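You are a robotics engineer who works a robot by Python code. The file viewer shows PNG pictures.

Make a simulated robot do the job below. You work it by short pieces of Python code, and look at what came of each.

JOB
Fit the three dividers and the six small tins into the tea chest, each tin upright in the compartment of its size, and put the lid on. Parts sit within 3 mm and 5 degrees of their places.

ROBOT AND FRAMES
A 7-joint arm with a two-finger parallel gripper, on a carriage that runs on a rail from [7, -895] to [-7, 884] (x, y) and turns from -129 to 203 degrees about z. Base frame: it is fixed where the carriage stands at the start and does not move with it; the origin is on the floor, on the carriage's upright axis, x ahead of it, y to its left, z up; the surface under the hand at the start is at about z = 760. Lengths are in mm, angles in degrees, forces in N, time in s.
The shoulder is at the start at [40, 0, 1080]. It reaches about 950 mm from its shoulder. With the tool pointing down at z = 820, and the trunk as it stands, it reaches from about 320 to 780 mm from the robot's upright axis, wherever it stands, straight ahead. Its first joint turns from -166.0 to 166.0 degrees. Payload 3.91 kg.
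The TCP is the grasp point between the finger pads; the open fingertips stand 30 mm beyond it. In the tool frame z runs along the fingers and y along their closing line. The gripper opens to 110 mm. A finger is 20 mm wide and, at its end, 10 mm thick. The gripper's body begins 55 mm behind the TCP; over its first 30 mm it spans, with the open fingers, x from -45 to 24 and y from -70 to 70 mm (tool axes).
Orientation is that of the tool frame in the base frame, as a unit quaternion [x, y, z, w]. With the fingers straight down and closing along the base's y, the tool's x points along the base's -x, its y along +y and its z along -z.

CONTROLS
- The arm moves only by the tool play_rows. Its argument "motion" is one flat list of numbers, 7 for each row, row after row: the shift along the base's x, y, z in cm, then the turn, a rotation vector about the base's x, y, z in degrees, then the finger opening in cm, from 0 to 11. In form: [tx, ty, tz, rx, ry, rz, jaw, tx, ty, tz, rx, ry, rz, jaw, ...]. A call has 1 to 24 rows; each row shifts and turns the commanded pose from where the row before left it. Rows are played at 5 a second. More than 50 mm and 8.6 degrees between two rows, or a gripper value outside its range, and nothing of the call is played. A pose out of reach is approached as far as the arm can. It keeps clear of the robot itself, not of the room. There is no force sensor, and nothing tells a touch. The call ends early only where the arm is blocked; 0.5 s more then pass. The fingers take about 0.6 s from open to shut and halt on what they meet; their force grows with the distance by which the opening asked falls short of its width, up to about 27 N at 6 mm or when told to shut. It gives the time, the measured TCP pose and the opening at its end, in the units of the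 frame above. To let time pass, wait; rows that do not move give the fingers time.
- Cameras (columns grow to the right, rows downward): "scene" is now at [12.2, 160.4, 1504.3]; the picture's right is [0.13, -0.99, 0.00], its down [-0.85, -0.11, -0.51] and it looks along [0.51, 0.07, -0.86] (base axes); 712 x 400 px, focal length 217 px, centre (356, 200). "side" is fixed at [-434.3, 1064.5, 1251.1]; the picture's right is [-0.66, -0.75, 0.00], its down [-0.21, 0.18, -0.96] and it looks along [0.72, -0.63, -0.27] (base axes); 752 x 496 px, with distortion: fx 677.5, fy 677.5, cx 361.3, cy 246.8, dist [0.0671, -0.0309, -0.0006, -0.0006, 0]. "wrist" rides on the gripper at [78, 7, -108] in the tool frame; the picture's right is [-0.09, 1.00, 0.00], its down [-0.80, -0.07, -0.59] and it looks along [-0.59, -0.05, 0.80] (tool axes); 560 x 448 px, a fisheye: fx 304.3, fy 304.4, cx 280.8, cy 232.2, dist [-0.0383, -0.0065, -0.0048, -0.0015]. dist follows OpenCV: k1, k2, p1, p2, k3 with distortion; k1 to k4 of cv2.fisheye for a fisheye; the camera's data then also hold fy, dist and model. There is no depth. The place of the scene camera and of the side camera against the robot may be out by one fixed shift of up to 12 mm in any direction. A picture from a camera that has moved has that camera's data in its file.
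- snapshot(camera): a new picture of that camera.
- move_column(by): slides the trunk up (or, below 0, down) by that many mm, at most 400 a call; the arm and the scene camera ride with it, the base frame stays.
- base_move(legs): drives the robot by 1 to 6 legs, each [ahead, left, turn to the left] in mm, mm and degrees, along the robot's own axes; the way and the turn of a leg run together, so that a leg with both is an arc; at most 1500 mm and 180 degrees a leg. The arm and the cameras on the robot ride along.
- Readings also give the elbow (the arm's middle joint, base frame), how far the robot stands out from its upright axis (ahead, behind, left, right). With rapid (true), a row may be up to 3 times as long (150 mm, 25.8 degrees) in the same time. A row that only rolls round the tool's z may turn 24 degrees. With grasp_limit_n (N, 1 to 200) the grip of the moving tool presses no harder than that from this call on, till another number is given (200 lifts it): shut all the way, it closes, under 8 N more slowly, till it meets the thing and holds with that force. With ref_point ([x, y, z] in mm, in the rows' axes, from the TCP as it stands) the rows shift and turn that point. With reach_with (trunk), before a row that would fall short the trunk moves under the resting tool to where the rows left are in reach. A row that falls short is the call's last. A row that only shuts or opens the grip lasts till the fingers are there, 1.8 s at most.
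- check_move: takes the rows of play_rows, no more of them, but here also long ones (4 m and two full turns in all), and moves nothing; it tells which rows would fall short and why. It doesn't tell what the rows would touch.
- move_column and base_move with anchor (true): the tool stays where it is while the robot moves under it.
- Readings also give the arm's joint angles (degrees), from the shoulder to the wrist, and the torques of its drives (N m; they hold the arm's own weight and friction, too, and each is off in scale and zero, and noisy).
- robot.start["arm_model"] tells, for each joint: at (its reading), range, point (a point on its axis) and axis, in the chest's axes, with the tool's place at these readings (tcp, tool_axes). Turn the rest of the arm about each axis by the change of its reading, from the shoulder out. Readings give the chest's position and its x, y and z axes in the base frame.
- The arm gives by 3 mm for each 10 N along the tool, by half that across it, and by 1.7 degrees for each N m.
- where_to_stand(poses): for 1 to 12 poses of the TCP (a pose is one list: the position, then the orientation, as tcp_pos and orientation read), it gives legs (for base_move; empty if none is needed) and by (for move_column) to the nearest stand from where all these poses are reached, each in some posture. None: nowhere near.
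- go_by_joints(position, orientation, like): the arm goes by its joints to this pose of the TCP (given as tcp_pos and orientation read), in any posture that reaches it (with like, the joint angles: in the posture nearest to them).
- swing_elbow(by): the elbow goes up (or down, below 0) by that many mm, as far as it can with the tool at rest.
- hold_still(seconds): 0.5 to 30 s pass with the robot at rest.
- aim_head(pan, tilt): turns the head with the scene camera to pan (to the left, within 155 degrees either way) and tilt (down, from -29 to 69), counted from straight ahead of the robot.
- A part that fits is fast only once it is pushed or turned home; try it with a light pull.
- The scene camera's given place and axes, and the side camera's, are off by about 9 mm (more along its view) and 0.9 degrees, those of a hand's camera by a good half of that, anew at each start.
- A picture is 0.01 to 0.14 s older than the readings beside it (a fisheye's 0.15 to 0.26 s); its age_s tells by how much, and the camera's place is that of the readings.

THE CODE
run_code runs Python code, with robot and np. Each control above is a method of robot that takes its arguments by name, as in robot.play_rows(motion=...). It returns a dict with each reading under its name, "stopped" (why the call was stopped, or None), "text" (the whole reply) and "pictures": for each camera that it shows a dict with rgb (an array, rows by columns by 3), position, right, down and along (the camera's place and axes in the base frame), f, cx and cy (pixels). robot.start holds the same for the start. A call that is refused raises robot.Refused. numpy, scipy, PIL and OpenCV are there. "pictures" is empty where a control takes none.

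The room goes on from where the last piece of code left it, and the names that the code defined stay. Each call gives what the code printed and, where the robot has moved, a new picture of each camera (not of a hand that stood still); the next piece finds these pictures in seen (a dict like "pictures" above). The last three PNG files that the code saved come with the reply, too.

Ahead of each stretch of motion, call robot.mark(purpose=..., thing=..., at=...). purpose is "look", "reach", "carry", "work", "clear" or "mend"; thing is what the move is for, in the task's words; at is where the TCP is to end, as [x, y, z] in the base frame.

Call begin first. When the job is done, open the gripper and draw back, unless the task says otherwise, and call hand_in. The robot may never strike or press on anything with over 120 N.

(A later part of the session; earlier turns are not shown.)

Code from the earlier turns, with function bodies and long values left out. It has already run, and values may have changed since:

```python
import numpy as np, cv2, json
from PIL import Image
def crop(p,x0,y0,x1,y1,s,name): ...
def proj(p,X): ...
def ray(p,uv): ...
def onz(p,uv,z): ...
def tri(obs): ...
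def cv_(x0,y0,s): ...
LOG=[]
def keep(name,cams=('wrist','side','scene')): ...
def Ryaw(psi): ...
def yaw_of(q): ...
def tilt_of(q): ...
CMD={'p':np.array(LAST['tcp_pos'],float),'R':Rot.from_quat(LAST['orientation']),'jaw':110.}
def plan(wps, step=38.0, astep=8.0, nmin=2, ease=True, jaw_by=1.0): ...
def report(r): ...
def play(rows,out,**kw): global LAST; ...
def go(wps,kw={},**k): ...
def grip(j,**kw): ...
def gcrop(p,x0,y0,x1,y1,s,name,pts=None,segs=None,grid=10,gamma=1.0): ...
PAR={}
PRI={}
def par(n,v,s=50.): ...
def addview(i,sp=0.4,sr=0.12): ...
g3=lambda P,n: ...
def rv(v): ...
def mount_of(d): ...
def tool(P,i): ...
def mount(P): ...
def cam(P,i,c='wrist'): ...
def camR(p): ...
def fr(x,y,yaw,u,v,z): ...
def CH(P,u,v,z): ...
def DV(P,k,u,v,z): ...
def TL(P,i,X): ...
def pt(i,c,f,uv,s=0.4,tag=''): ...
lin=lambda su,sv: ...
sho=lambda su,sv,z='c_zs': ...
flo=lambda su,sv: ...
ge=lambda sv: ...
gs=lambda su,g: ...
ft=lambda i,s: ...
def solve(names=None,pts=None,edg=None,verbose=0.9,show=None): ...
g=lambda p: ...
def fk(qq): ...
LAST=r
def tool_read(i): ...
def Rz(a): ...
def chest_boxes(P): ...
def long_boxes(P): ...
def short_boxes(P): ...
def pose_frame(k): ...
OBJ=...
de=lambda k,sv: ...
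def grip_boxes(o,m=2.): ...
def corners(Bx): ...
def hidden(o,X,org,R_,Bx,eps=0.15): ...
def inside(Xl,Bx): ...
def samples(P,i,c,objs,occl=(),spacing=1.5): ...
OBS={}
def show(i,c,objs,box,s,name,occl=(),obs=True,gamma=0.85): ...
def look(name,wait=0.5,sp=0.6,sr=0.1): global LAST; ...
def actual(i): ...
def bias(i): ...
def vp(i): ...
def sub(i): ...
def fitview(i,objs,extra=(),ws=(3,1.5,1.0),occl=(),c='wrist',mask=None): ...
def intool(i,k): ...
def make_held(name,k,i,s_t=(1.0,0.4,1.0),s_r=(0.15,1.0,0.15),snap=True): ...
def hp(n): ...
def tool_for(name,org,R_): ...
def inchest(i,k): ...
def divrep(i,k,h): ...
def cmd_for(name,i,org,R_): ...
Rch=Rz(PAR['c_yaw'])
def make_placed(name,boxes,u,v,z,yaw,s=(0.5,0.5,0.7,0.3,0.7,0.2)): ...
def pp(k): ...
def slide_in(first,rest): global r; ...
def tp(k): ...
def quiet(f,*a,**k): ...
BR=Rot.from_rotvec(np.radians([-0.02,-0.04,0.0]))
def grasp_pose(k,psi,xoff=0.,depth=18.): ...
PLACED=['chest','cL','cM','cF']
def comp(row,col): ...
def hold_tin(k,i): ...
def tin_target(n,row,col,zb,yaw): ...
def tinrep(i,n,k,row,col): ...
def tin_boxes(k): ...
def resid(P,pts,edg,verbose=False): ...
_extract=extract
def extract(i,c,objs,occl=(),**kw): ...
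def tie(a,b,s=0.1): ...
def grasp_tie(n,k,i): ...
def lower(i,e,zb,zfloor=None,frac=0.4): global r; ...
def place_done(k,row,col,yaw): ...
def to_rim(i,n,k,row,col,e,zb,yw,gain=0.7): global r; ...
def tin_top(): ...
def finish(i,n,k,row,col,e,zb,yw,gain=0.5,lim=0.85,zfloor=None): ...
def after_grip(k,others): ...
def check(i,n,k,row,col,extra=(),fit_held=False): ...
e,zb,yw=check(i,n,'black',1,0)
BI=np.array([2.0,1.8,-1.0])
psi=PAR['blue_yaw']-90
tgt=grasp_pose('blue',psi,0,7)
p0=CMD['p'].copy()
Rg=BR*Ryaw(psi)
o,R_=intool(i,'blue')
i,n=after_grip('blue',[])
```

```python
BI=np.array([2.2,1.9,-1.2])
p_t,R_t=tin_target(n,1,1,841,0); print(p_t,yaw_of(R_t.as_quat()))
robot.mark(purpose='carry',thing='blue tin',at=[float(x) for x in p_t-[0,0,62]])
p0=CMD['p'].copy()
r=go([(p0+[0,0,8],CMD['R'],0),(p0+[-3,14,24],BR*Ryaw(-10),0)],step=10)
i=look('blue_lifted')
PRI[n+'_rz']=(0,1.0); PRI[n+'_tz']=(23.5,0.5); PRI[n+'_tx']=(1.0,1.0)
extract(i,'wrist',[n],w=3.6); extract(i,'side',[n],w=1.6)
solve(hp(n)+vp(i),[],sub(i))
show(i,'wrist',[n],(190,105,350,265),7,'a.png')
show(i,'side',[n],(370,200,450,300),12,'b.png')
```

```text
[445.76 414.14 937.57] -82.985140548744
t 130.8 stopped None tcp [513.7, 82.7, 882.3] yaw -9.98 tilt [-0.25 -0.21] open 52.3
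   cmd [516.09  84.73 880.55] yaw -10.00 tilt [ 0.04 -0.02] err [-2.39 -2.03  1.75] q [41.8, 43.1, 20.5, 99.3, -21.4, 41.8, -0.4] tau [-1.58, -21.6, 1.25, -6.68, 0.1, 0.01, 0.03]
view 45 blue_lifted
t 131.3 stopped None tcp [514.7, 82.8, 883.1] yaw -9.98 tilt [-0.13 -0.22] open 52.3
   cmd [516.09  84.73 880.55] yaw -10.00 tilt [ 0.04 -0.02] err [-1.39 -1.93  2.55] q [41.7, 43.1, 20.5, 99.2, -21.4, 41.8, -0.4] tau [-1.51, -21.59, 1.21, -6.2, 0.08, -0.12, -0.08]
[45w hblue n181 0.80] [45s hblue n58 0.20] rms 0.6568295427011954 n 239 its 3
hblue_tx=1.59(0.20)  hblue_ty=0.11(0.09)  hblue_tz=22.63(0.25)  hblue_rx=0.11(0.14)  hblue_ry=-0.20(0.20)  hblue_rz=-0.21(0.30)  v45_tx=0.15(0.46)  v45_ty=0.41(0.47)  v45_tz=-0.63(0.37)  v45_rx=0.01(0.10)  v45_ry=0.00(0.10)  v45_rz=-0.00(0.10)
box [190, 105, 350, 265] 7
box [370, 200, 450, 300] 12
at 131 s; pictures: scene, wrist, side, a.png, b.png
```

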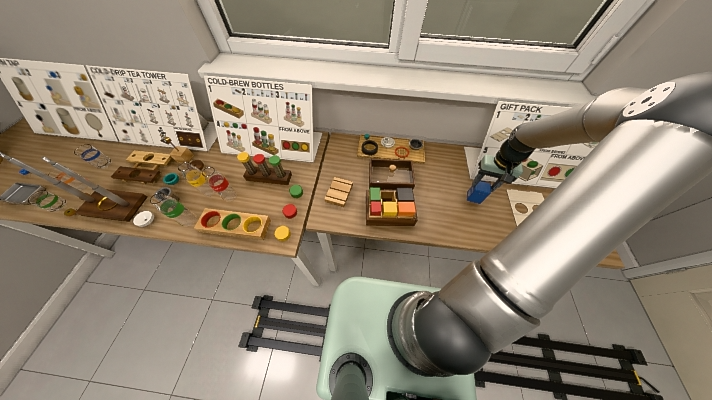

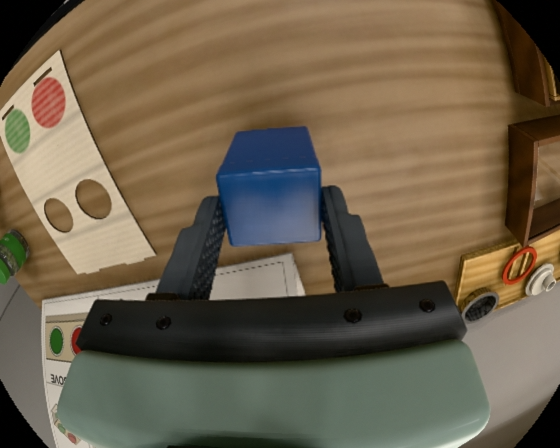

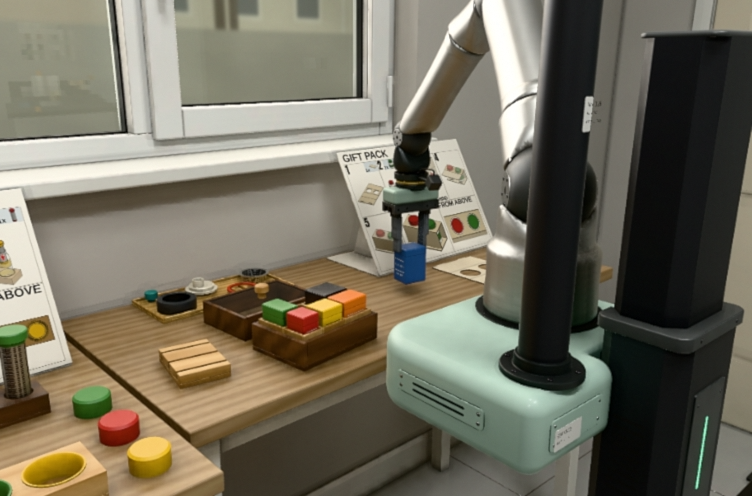

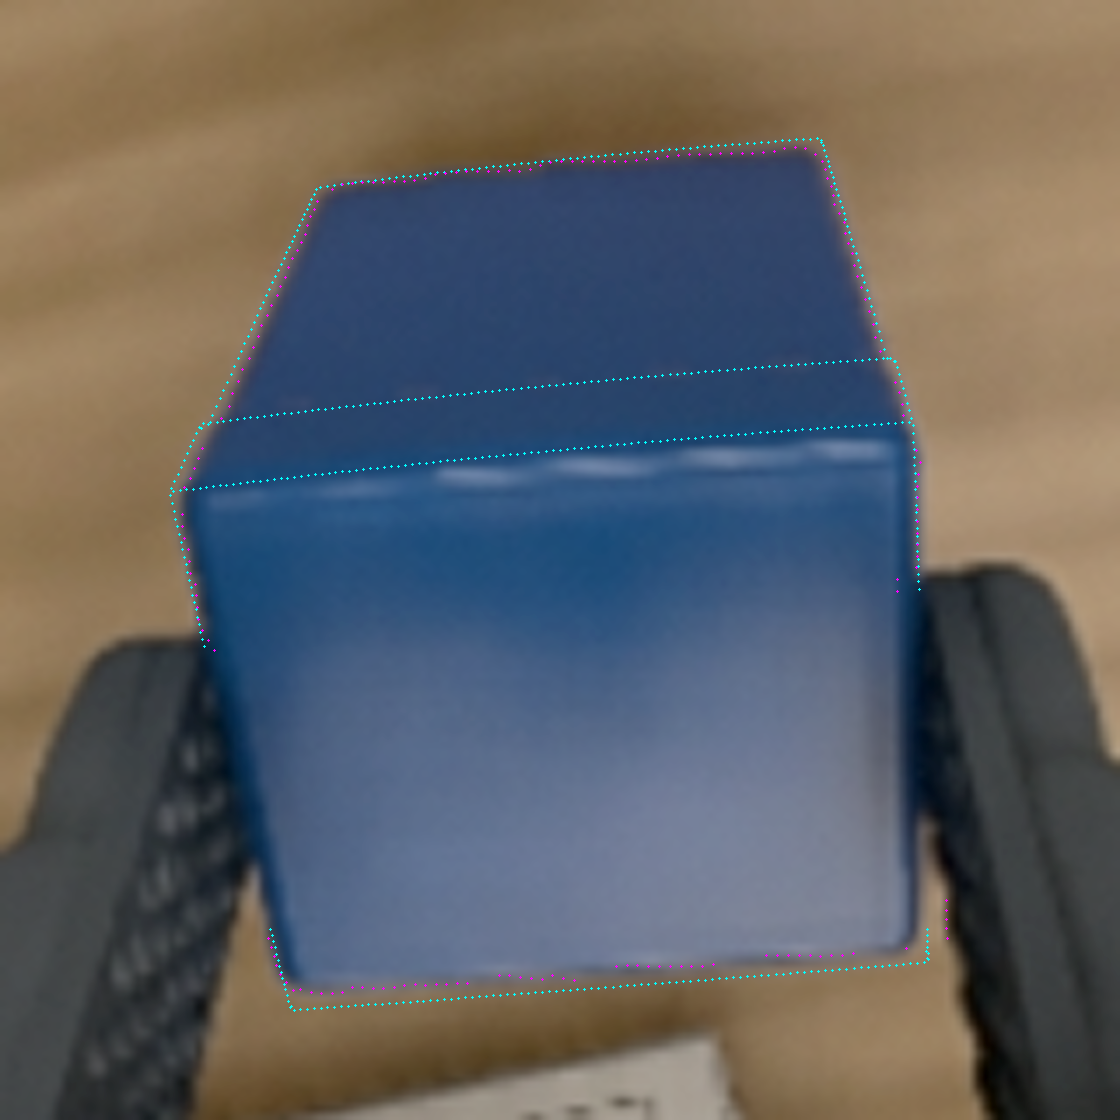

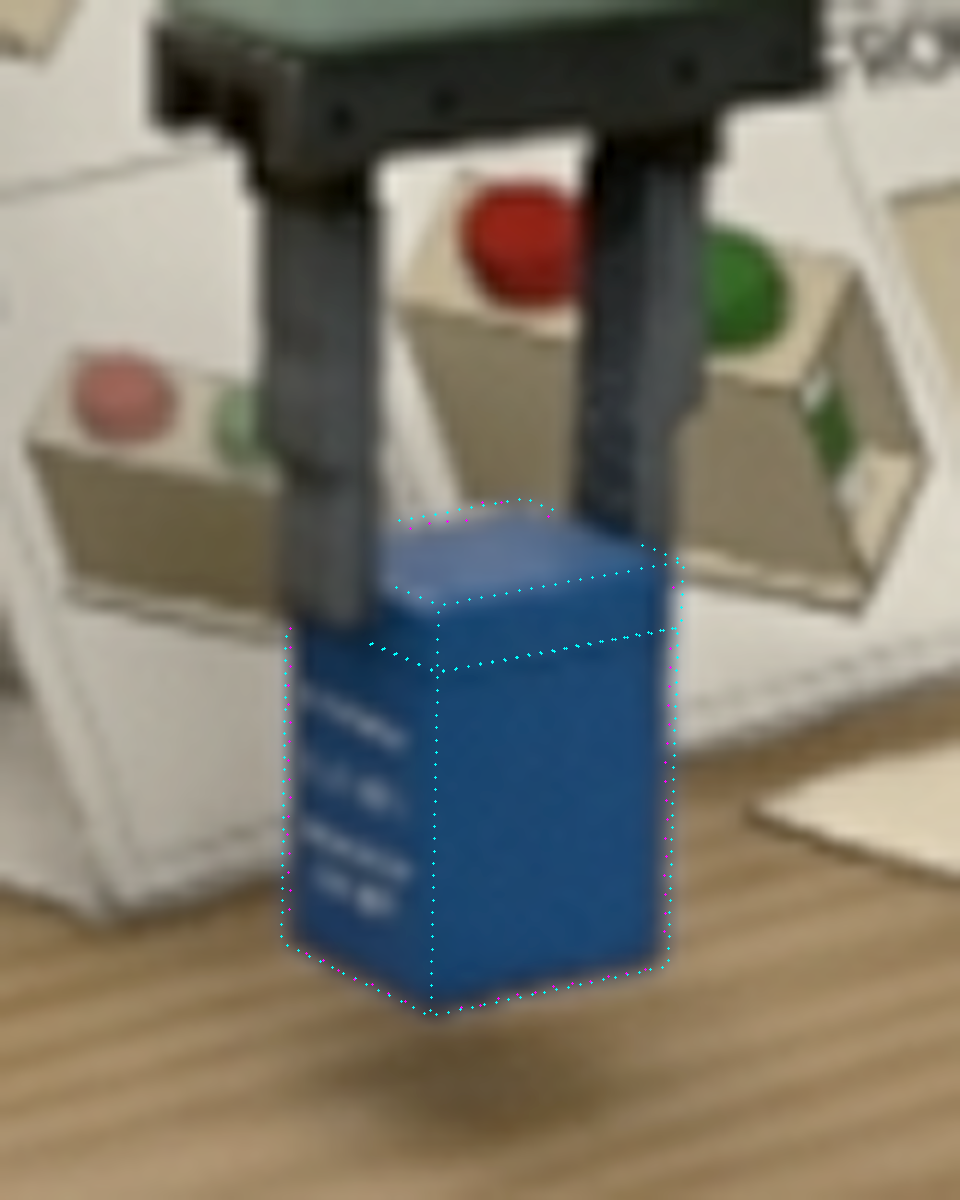

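```python
msk=lambda uv:~(((uv[:,0]>316)&(uv[:,1]>185)&(uv[:,1]<241))|((uv[:,0]<224)&(uv[:,1]>194)&(uv[:,1]<205)))
for _ in range(2):
    extract(i,'wrist',[n],w=3.4,mask=msk); solve(hp(n)+vp(i),[],sub(i))
p_t,R_t=tin_target(n,1,1,841,0); print(p_t,yaw_of(R_t.as_quat()))
Rg=BR*R_t
r=go([(np.array([500,170,935]),BR*Ryaw(-34),0),(np.array([482,265,958]),BR*Ryaw(-58),0),(p_t+BI+[3,-14,20],Rg,0),(p_t+BI+[0,0,14],Rg,0)],step=34,astep=7)
r=go([(p_t+BI,Rg,0)],step=6,ease=False)
i=look('blue_over')
e,zb,yw=check(i,n,'blue',1,1,extra=['cblack_u','cblack_v','cblack_yaw'])
show(i,'wrist',PLACED+[n],(100,20,420,290),4,'a.png',obs=False)
show(i,'side',PLACED+[n],(245,220,385,365),9,'b.png')
```

```text
[45s hblue n58 0.20] [45w hblue n185 0.57] rms 0.3775370379491206 n 243 its 2
hblue_tx=1.36(0.21)  hblue_ty=-0.14(0.09)  hblue_tz=22.94(0.25)  hblue_rx=0.17(0.14)  hblue_ry=-0.09(0.20)  hblue_rz=0.97(0.30)  v45_tx=0.27(0.46)  v45_ty=0.47(0.47)  v45_tz=-0.48(0.37)  v45_rx=0.01(0.10)  v45_ry=-0.00(0.10)  v45_rz=0.00(0.10)
[45s hblue n58 0.20] [45w hblue n182 0.56] rms 0.37750152391178976 n 240 its 0
hblue_tx=1.36(0.21)  hblue_ty=-0.13(0.09)  hblue_tz=22.94(0.25)  hblue_rx=0.15(0.14)  hblue_ry=-0.08(0.20)  hblue_rz=0.96(0.31)  v45_tx=0.27(0.46)  v45_ty=0.46(0.47)  v45_tz=-0.48(0.37)  v45_rx=0.01(0.10)  v45_ry=-0.00(0.10)  v45_rz=0.00(0.10)
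[445.73 413.86 938.23] -82.02595505567552
t 134.3 stopped None tcp [446.9, 417.0, 951.4] yaw -81.97 tilt [-0.02  0.32] open 52.3
   cmd [447.93 415.76 951.03] yaw -82.03 tilt [0.18 0.08] err [-1.03  1.24  0.37] q [-2.0, 21.6, 12.1, 121.8, -6.8, 37.3, 100.5] tau [-0.66, -16.07, -0.57, -6.35, 0.1, -0.01, -0.08]
t 135.2 stopped None tcp [447.7, 415.3, 938.6] yaw -81.97 tilt [-0.02  0.32] open 52.3
   cmd [447.93 415.76 937.03] yaw -82.03 tilt [0.18 0.08] err [-0.23 -0.46  1.57] q [-2.1, 23.0, 11.6, 122.3, -7.3, 35.4, 100.5] tau [-1.58, -16.79, -0.38, -5.8, 0.11, -0.1, -0.1]
view 46 blue_over
t 135.7 stopped None tcp [447.5, 415.4, 938.9] yaw -81.97 tilt [-0.02  0.32] open 52.3
   cmd [447.93 415.76 937.03] yaw -82.03 tilt [0.18 0.08] err [-0.43 -0.36  1.87] q [-2.1, 22.9, 11.6, 122.3, -7.3, 35.4, 100.5] tau [-1.32, -16.3, -0.49, -6.46, 0.06, -0.07, -0.11]
[46w chest n124 0.38] [46w cL n8 0.42] [46w cF n44 0.56] [46w cyellow n18 0.23] [46w corange n18 0.14] [46w cred n48 0.29] [46w cgreen n54 0.52] [46w cblack n36 0.16] rms 0.3862219256619553 n 350 its 1
v46_tx=-0.69(0.19)  v46_ty=-1.02(0.18)  v46_tz=-0.53(0.21)  v46_rx=-0.11(0.08)  v46_ry=0.02(0.08)  v46_rz=0.00(0.06)  cblack_u=23.70(0.42)  cblack_v=-48.22(0.30)  cblack_yaw=-0.00(0.80)
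bottom off centre [ 0.38 -0.18] z bottom 841.1 yaw 0.03 tilt [ 0.17 -0.07] gaps u [1.81 1.05] v [0.83 1.18]
bias [ 1.5   2.11 -1.29] [-0.07 -0.21 -0.03]
box [100, 20, 420, 290] 4
box [245, 220, 385, 365] 9
at 136 s; pictures: scene, wrist, side, a.png, b.png
```

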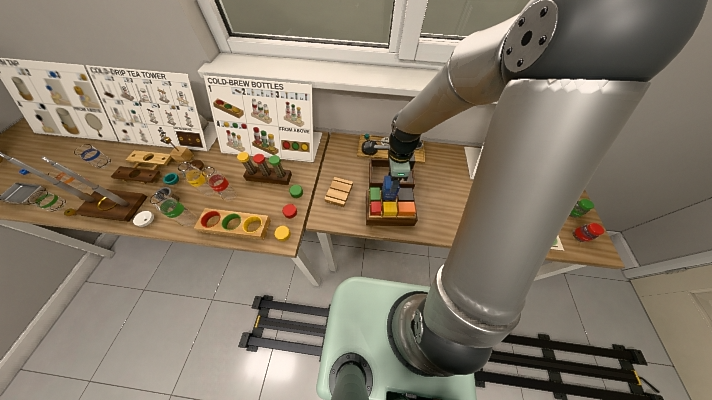

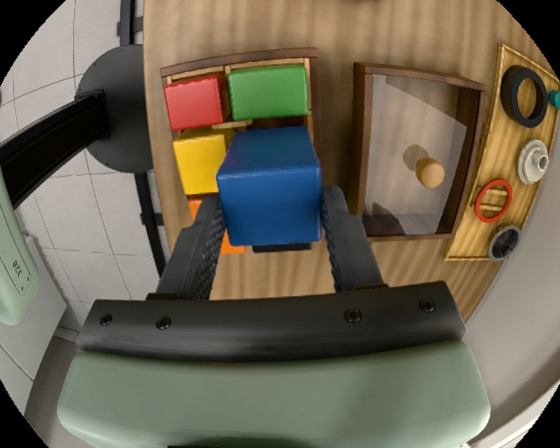

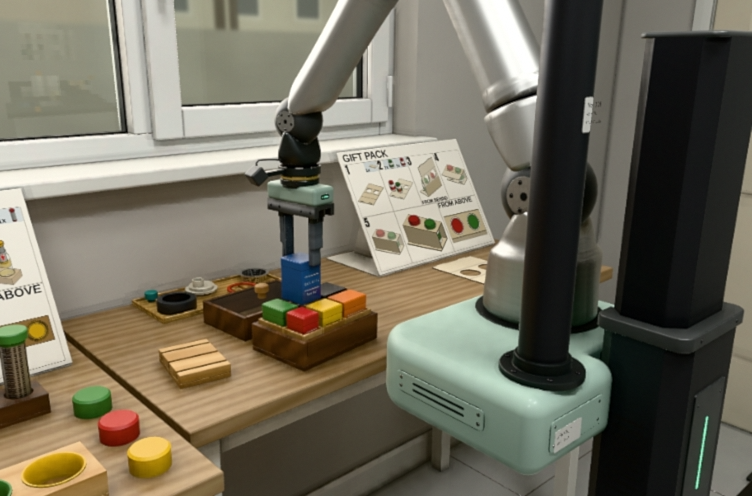

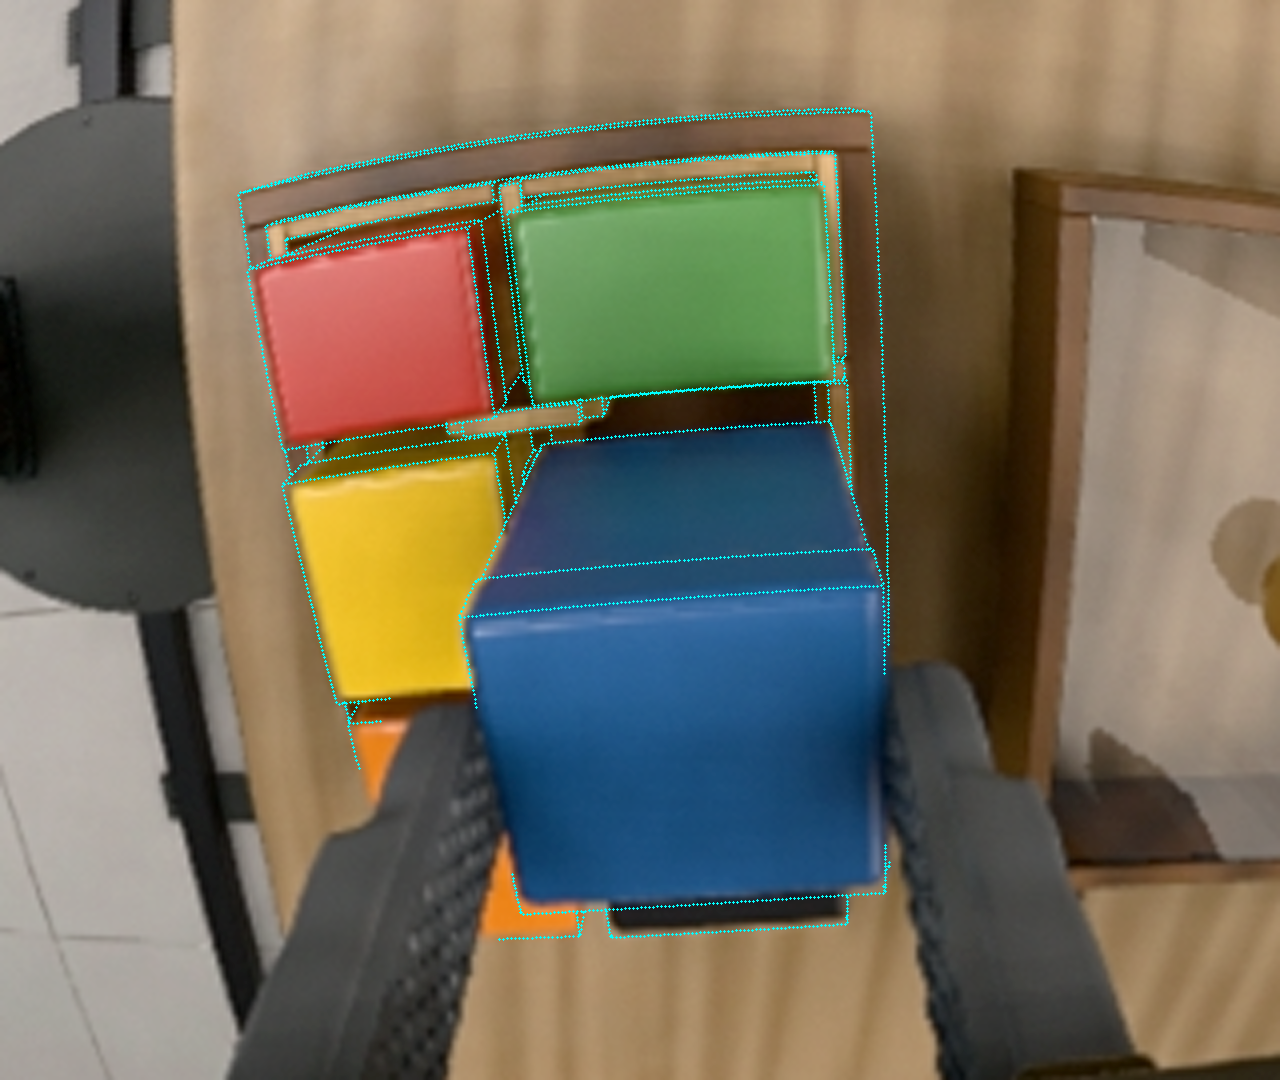

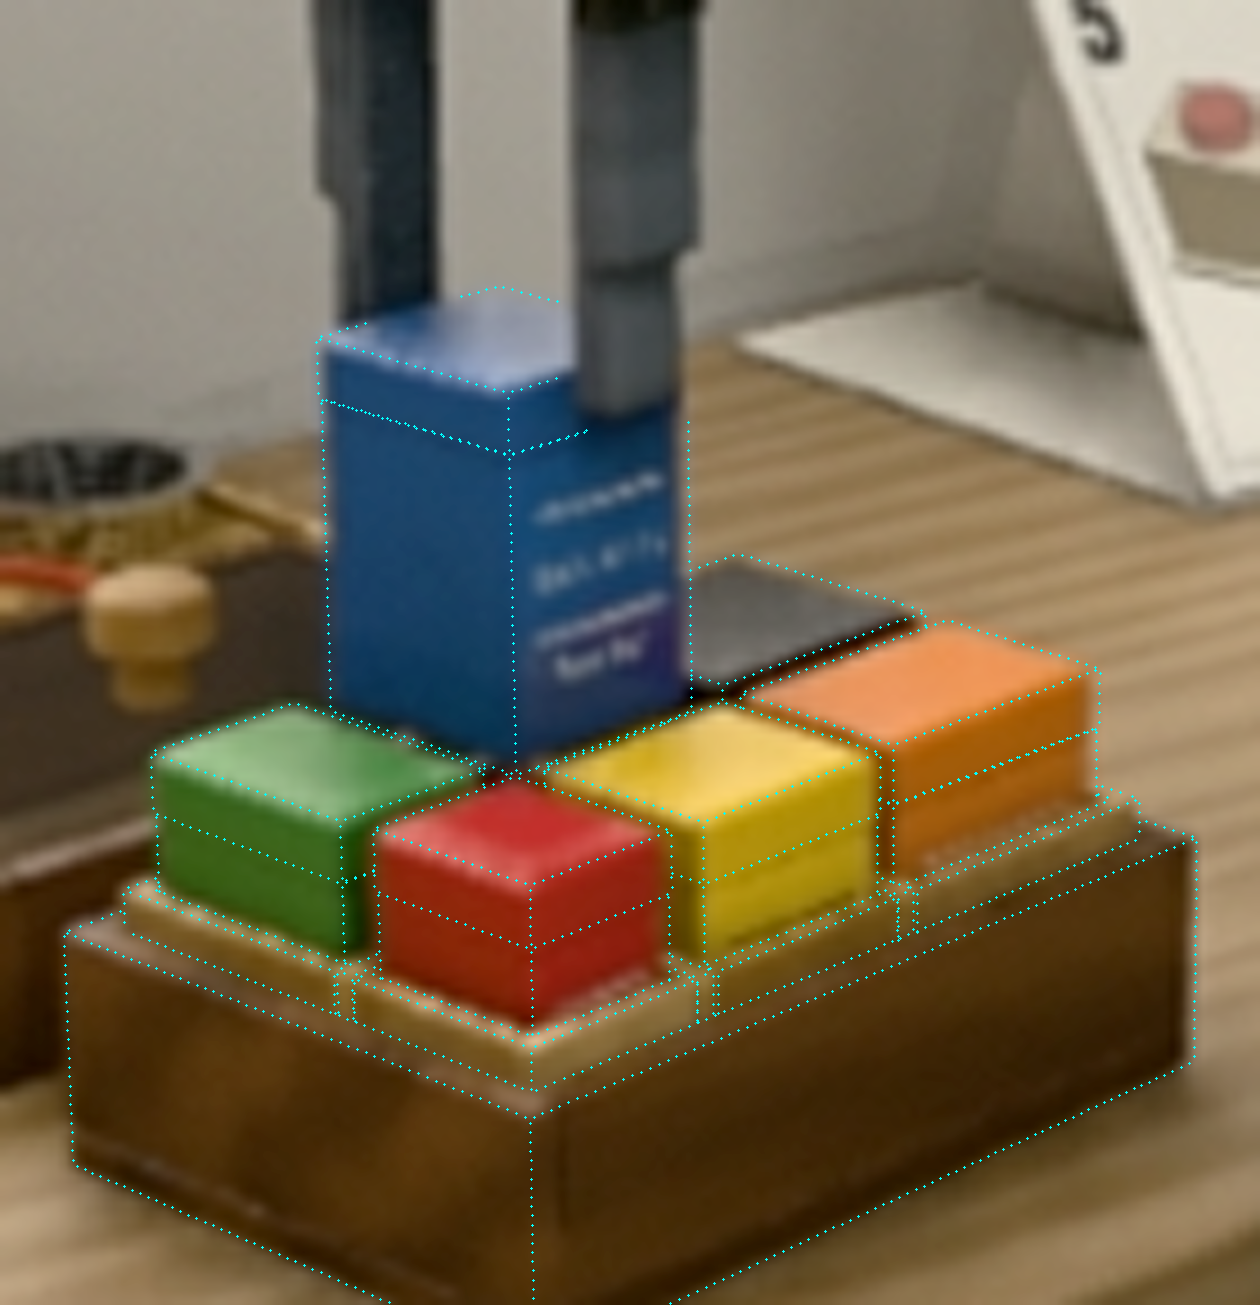

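```python
i,e,zb,yw,ok=finish(i,n,'blue',1,1,e,zb,yw,gain=0.7,lim=0.9,zfloor=PAR['c_zf']+7.6)
```

```text
t 136.8 stopped None tcp [446.0, 414.6, 930.6] yaw -81.97 tilt [-0.02  0.32] open 52.3
   cmd [447.65 415.85 928.44] yaw -82.05 tilt [0.18 0.08] err [-1.65 -1.25  2.16] q [-2.4, 23.9, 11.3, 122.7, -7.6, 34.1, 100.8] tau [-1.65, -16.35, -0.8, -6.08, 0.06, -0.13, -0.08]
t 137.7 stopped None tcp [446.2, 414.5, 917.9] yaw -81.97 tilt [-0.02  0.32] open 52.3
   cmd [447.65 415.85 916.91] yaw -82.05 tilt [0.18 0.08] err [-1.45 -1.35  0.99] q [-2.8, 25.3, 10.8, 122.9, -8.0, 32.4, 101.0] tau [-1.12, -17.29, -0.46, -5.5, 0.06, -0.17, -0.12]
view 47 blue_rim
t 138.2 stopped None tcp [446.1, 414.4, 918.3] yaw -81.97 tilt [-0.02  0.32] open 52.3
   cmd [447.65 415.85 916.91] yaw -82.05 tilt [0.18 0.08] err [-1.55 -1.45  1.39] q [-2.7, 25.3, 10.8, 122.9, -8.0, 32.5, 101.0] tau [-1.62, -16.59, -0.48, -5.51, 0.11, -0.11, -0.08]
[47w chest n154 0.31] [47w cL n6 0.30] [47w cF n25 0.35] [47w cyellow n19 0.16] [47w corange n5 0.13] [47w cred n53 0.23] [47w cgreen n64 0.63] [47w cblack n41 0.18] rms 0.3414506518518541 n 367 its 1
v47_tx=-0.14(0.15)  v47_ty=-0.82(0.14)  v47_tz=-0.17(0.16)  v47_rx=-0.12(0.07)  v47_ry=0.03(0.08)  v47_rz=-0.06(0.05)
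bottom off centre [-0.36 -1.08] z bottom 821.2 yaw -0.04 tilt [ 0.18 -0.06] gaps u [1.07 1.78] v [-0.08  2.08]
bias [ 1.82  3.18 -1.48] [-0.06 -0.23  0.01]
box [80, 0, 480, 300] 3
box [255, 250, 385, 360] 10
lowered False
at 138 s; pictures: scene, wrist, side, a.png, b.png
```

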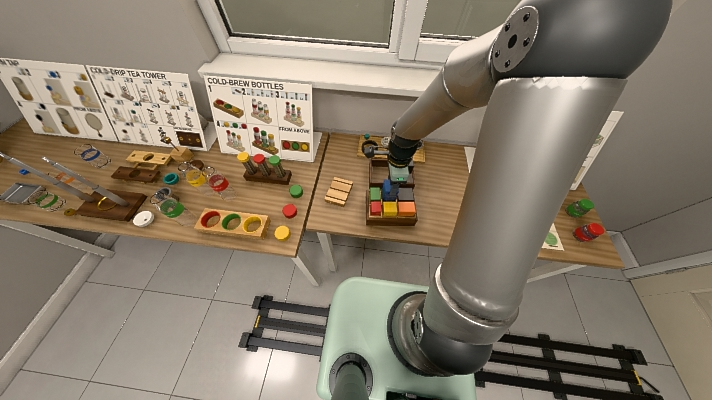

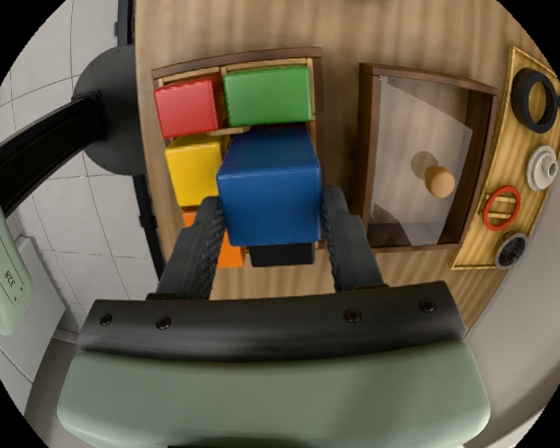

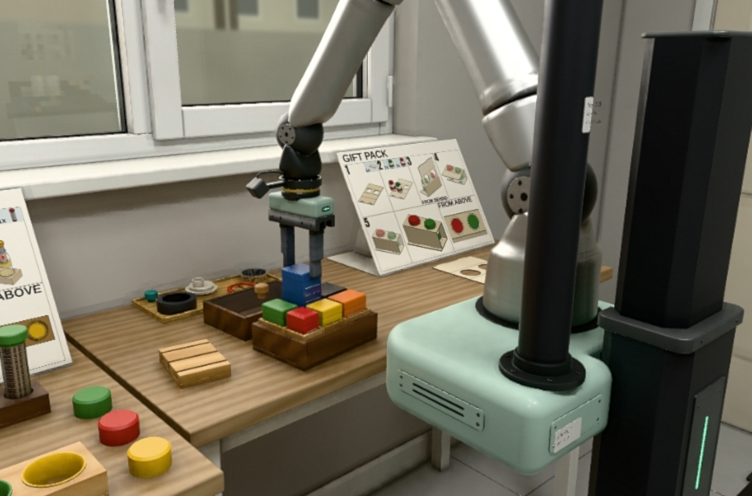

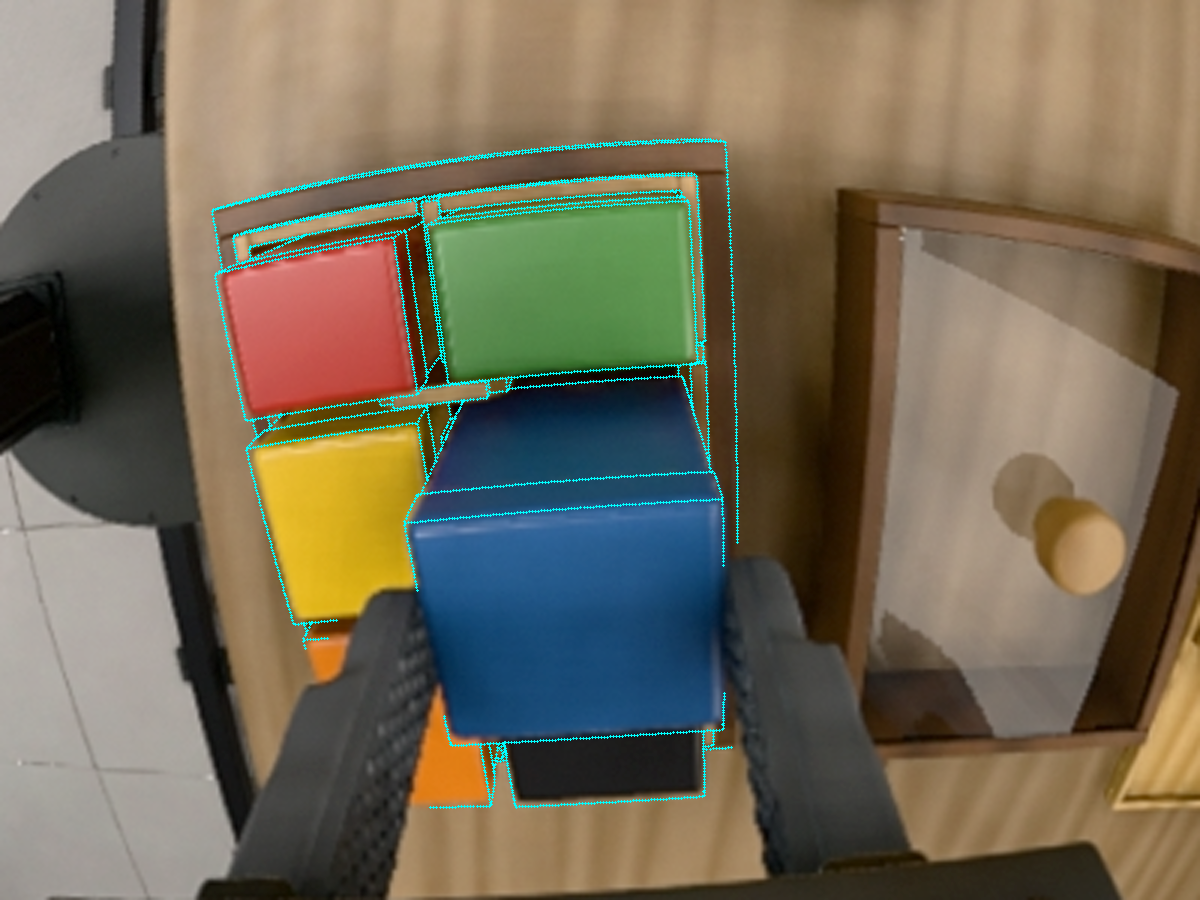

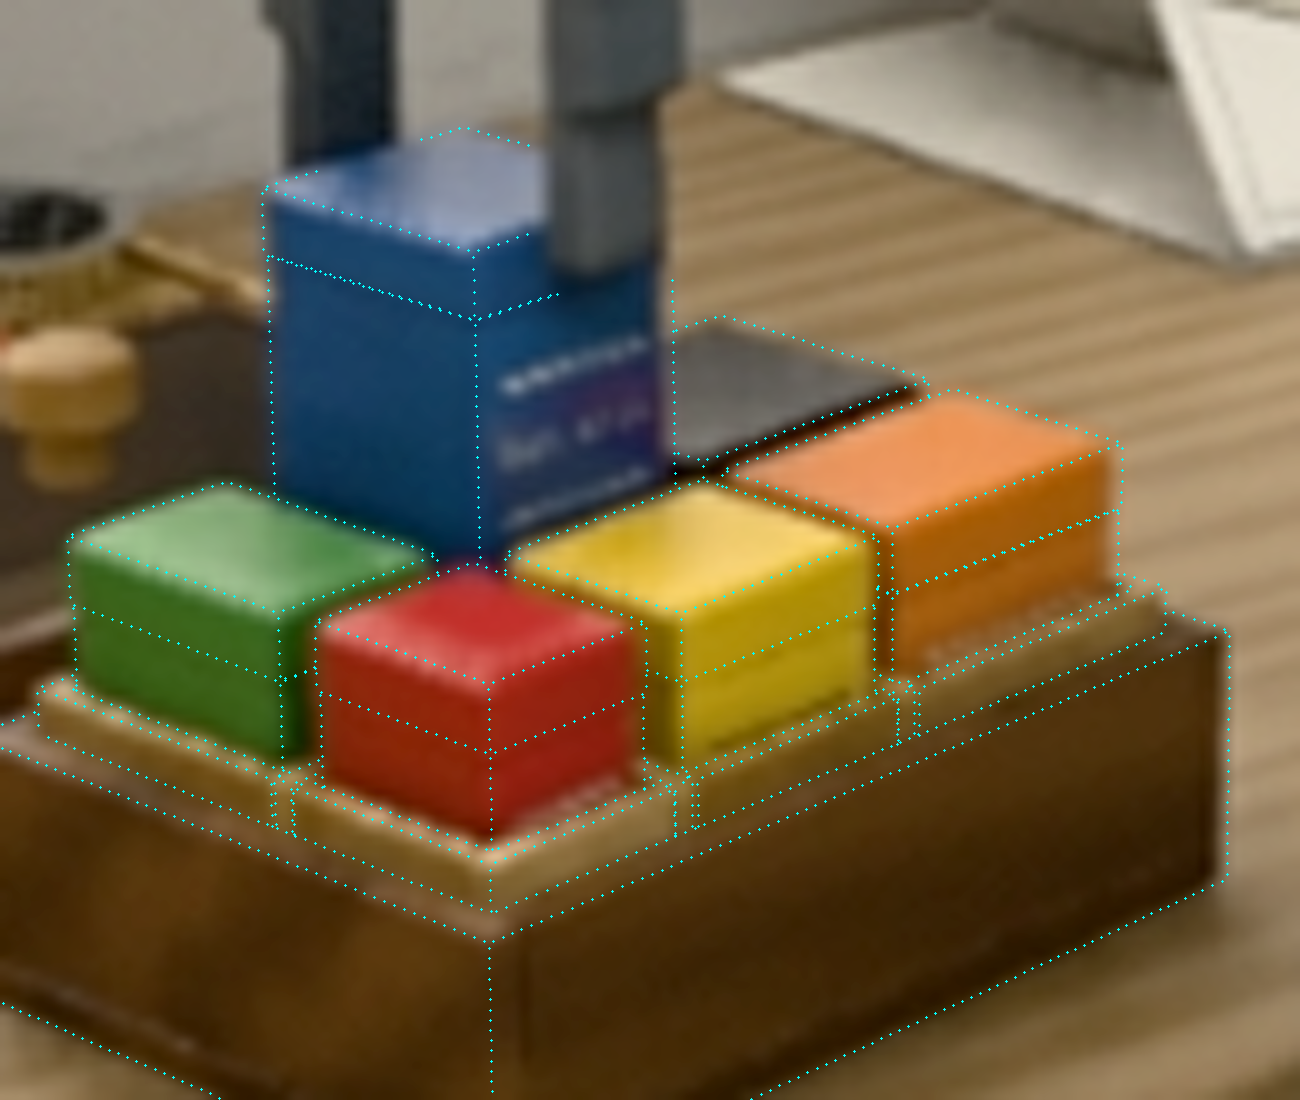

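```python
import inspect
zfloor=PAR['c_zf']+7.6
frac=0.85
e0=LAST['tcp_pos'][2]-CMD['p'][2]; d1=zb-PAR['c_zt']+4.0
bz=bias(i)[0][2]; ztot=zb-zfloor+0.4*bz
p0=CMD['p'].copy()
sh=Rch@[-frac*e[0],-frac*e[1],0]
r=go([(p0+sh+[0,0,-1.0],CMD['R'],0),(p0+sh+[0,0,-d1],CMD['R'],0)],nmin=2,step=3.5,ease=False)
print(r['tcp_pos'],CMD['p'],e0,r['tcp_pos'][2]-CMD['p'][2])
if r['tcp_pos'][2]-CMD['p'][2]>max(e0,0.5)+1.7: print('RESISTS')
else:
    r=go([(CMD['p']+[0,0,-(ztot-d1)],CMD['R'],0)],step=9)
i=look('blue_low'); e,zb,yw=check(i,n,'blue',1,1)
show(i,'wrist',PLACED+[n],(140,100,420,340),3,'a.png',obs=False)
```

```text
t 139.2 stopped None tcp [444.8, 415.4, 911.6] yaw -81.97 tilt [-0.02  0.32] open 52.3
   cmd [447.84 416.8  909.23] yaw -82.05 tilt [0.18 0.08] err [-3.04 -1.4   2.37] q [-3.4, 26.2, 10.4, 123.1, -8.3, 31.4, 101.6] tau [-1.64, -16.43, -0.45, -5.79, 0.03, -0.08, -0.05]
[444.8, 415.4, 911.6] [447.84 416.8  909.23] 1.3906777664918764 2.3720557890727605
t 140.5 stopped None tcp [446.7, 416.7, 877.0] yaw -81.97 tilt [0.06 0.25] open 52.3
   cmd [447.84 416.8  874.31] yaw -82.05 tilt [0.18 0.08] err [-1.14 -0.1   2.69] q [-5.1, 30.9, 8.6, 123.2, -9.5, 26.5, 102.7] tau [-1.26, -18.37, 0.74, -4.49, 0.21, -0.08, -0.07]
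view 48 blue_low
t 141.0 stopped None tcp [446.6, 416.8, 877.2] yaw -81.97 tilt [0.06 0.25] open 52.3
   cmd [447.84 416.8  874.31] yaw -82.05 tilt [0.18 0.08] err [-1.24  0.    2.89] q [-5.1, 30.9, 8.6, 123.2, -9.5, 26.5, 102.7] tau [-1.93, -17.26, 0.08, -5.18, 0.11, -0.06, -0.05]
[48w chest n234 0.27] [48w cL n5 0.46] [48w cF n27 1.01] [48w corange n1 0.90] [48w cred n36 0.41] [48w cgreen n132 0.83] [48w cblack n41 0.33] rms 0.4612032122410392 n 476 its 1
v48_tx=-0.63(0.09)  v48_ty=-1.00(0.10)  v48_tz=-1.32(0.18)  v48_rx=-0.12(0.09)  v48_ry=0.07(0.08)  v48_rz=-0.13(0.04)
bottom off centre [-0.05  1.12] z bottom 778.5 yaw -0.13 tilt [0.22 0.03] gaps u [1.33 1.44] v [ 2.08 -0.17]
bias [ 1.94  1.74 -1.44] [ 0.04 -0.26  0.11]
box [140, 100, 420, 340] 3
at 141 s; pictures: scene, wrist, side, a.png
```

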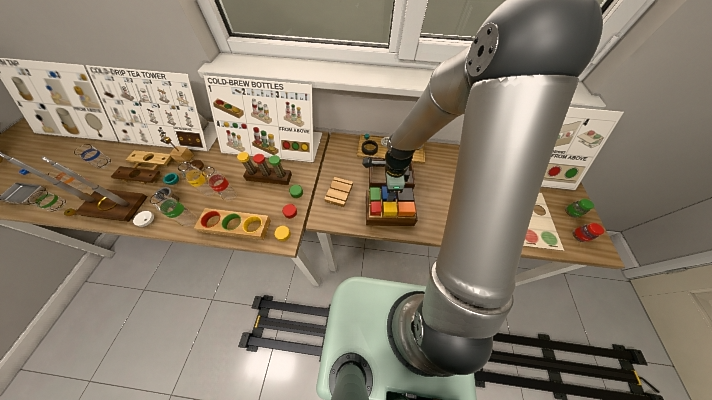

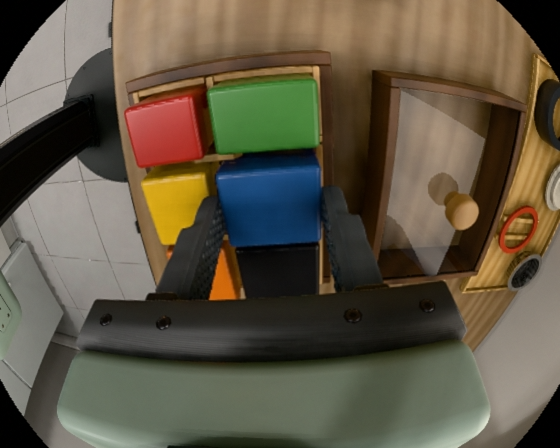

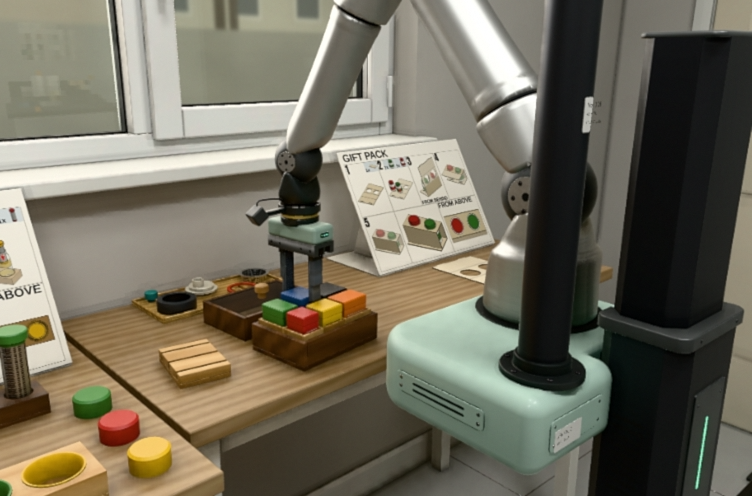

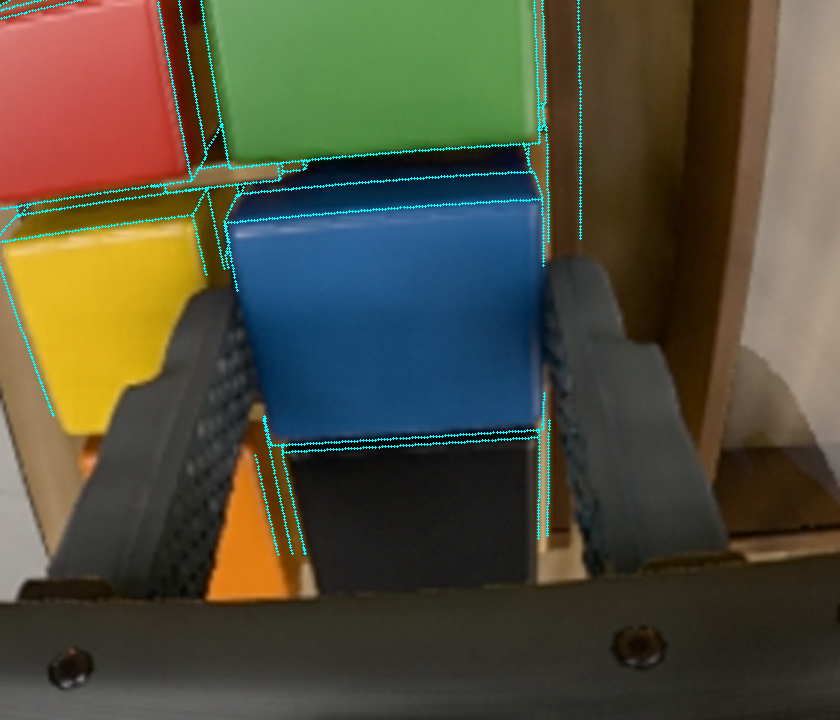

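```python
robot.mark(purpose="clear",thing="blue tin",at=[447,417,877])
r=grip(62)
place_done('blue',1,1,0)
i=look('blue_rel')
fitview(i,PLACED,ws=(4,2,1.2),extra=[f'cblue_{a}' for a in 'uvz'] if 'cblue_u' in PAR else [])
print([k for k in PAR if k.startswith('cblue')])
show(i,'wrist',PLACED,(100,40,380,320),3,'a.png',obs=False)
gcrop(LOG[i]['side'],180,230,400,390,4,'b.png')
```

```text
t 141.6 stopped None tcp [446.7, 416.8, 877.2] yaw -81.97 tilt [0.06 0.25] open 62.2
   cmd [447.84 416.8  874.31] yaw -82.05 tilt [0.18 0.08] err [-1.14  0.    2.89] q [-5.1, 30.9, 8.6, 123.2, -9.5, 26.5, 102.7] tau [-0.78, -17.28, -0.27, -4.71, 0.23, -0.14, -0.08]
view 49 blue_rel
t 142.1 stopped None tcp [446.6, 416.8, 877.2] yaw -81.97 tilt [0.06 0.25] open 62.2
   cmd [447.84 416.8  874.31] yaw -82.05 tilt [0.18 0.08] err [-1.24  0.    2.89] q [-5.1, 30.9, 8.6, 123.2, -9.5, 26.5, 102.7] tau [-1.46, -17.8, 0.19, -4.89, 0.09, -0.13, -0.06]
[49w chest n297 0.29] [49w cL n8 0.54] [49w cM n5 0.24] [49w cF n16 1.10] [49w cyellow n4 0.34] [49w corange n1 0.96] [49w cred n34 0.47] [49w cgreen n128 0.89] [49w cblack n45 0.45] [49w cblue n75 0.35] rms 0.4448209756845315 n 613 its 2
v49_tx=-0.61(0.09)  v49_ty=-0.99(0.10)  v49_tz=-1.32(0.17)  v49_rx=-0.10(0.09)  v49_ry=0.07(0.08)  v49_rz=-0.10(0.04)  cblue_u=23.98(0.11)  cblue_v=12.07(0.35)  cblue_z=28.53(0.45)
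['cblue_u', 'cblue_v', 'cblue_z', 'cblue_yaw', 'cblue_lean', 'cblue_pitch']
box [100, 40, 380, 320] 3
at 142 s; pictures: scene, wrist, side, a.png, b.png
```

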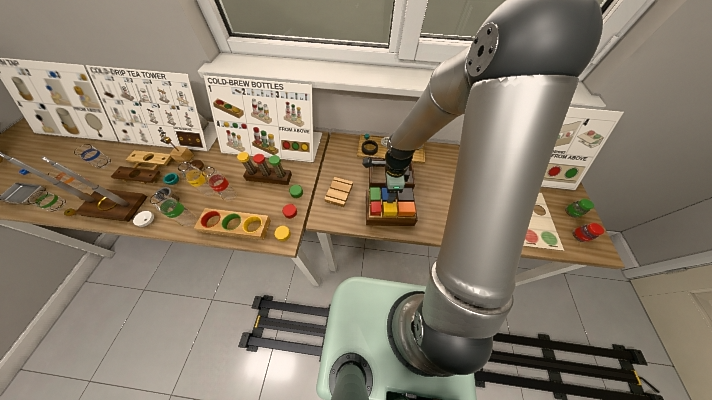

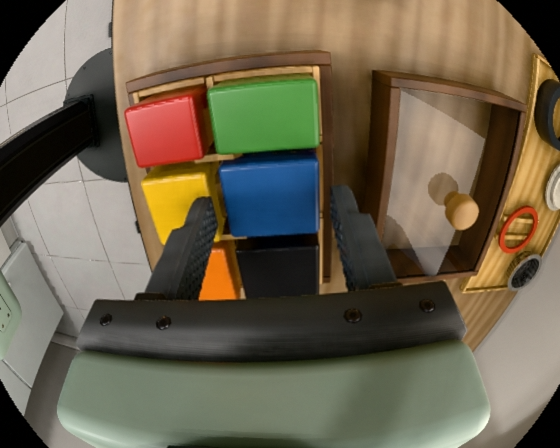

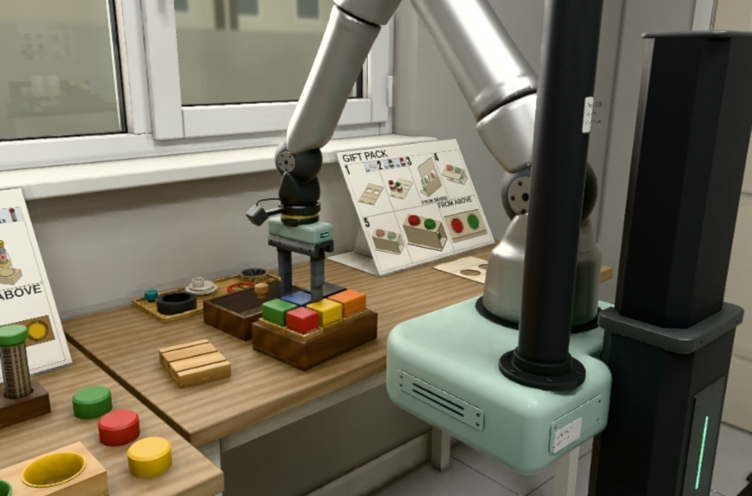

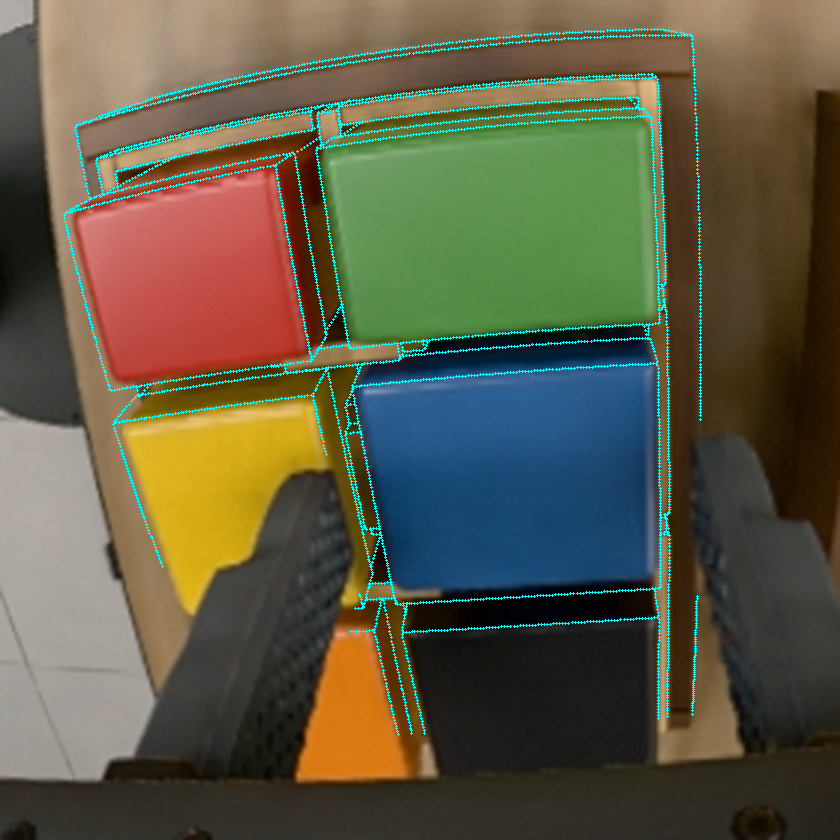

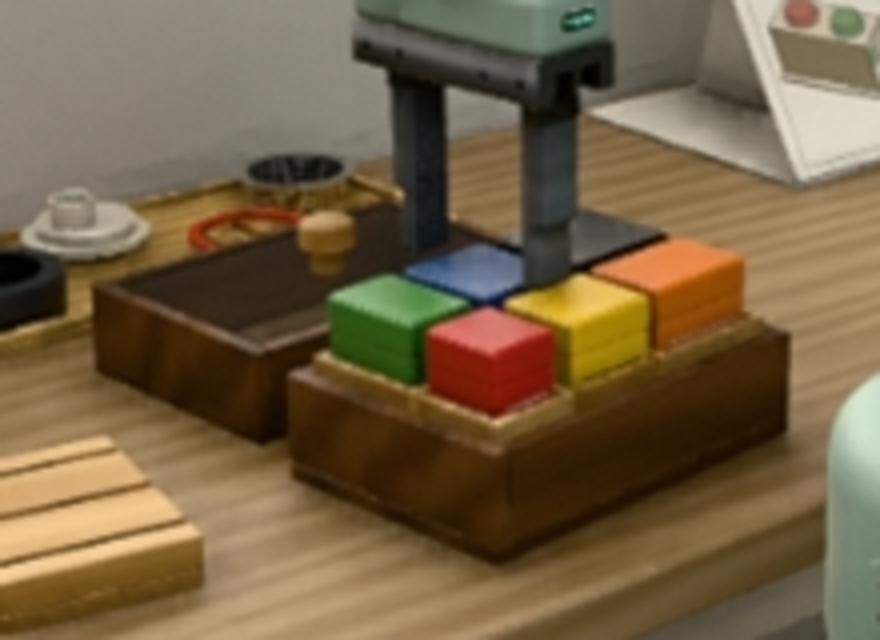

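```python
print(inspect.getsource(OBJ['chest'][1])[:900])
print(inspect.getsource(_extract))
gcrop(LOG[49]['wrist'],350,50,550,300,4,'a.png',gamma=0.7)
ims=[cv2.resize(LOG[j]['wrist']['rgb'],None,fx=0.8,fy=0.8) for j in (0,1,2,6,10,23,28,32,36,40,46,47)]
Image.fromarray(np.vstack([np.hstack(ims[k*4:k*4+4]) for k in range(3)])).save('b.png')
```

```text
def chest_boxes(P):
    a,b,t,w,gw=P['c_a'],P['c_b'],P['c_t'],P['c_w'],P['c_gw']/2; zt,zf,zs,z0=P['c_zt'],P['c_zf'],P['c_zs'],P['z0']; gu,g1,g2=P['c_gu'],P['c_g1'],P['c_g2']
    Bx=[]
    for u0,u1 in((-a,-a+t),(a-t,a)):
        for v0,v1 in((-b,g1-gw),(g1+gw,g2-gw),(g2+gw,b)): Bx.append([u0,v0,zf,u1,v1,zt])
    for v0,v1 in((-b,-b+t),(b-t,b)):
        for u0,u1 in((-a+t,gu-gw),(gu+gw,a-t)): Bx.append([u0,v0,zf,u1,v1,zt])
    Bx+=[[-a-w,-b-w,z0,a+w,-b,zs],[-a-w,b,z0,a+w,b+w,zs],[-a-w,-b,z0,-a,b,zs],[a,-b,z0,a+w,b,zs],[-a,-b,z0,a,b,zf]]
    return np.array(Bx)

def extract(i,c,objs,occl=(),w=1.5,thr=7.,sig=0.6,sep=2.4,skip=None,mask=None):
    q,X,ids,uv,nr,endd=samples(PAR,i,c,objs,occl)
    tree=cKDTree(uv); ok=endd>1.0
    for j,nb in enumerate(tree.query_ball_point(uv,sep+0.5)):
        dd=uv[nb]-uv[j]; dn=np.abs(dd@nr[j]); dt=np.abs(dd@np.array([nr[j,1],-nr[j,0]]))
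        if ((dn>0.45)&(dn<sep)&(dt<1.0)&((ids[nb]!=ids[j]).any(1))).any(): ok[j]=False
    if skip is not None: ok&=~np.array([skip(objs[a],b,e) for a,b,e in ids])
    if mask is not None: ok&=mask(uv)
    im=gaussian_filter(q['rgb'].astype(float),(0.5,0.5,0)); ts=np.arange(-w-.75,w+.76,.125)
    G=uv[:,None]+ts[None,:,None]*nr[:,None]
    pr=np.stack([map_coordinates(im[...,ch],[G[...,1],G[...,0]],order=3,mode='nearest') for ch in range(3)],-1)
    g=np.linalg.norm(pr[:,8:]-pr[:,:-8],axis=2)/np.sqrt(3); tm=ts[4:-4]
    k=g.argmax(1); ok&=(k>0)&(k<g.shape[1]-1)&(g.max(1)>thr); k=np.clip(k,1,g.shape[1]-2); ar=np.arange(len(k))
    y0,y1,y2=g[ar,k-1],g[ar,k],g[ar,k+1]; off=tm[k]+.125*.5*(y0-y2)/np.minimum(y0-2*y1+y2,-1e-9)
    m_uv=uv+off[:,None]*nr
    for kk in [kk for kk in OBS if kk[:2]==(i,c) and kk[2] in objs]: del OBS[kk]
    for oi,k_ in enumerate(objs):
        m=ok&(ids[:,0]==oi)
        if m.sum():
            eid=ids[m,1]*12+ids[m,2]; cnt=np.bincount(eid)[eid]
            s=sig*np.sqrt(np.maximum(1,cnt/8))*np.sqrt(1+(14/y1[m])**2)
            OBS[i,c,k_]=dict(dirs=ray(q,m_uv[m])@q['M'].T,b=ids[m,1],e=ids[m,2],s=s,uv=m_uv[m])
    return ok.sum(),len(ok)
at 142 s; pictures: a.png, b.png
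```

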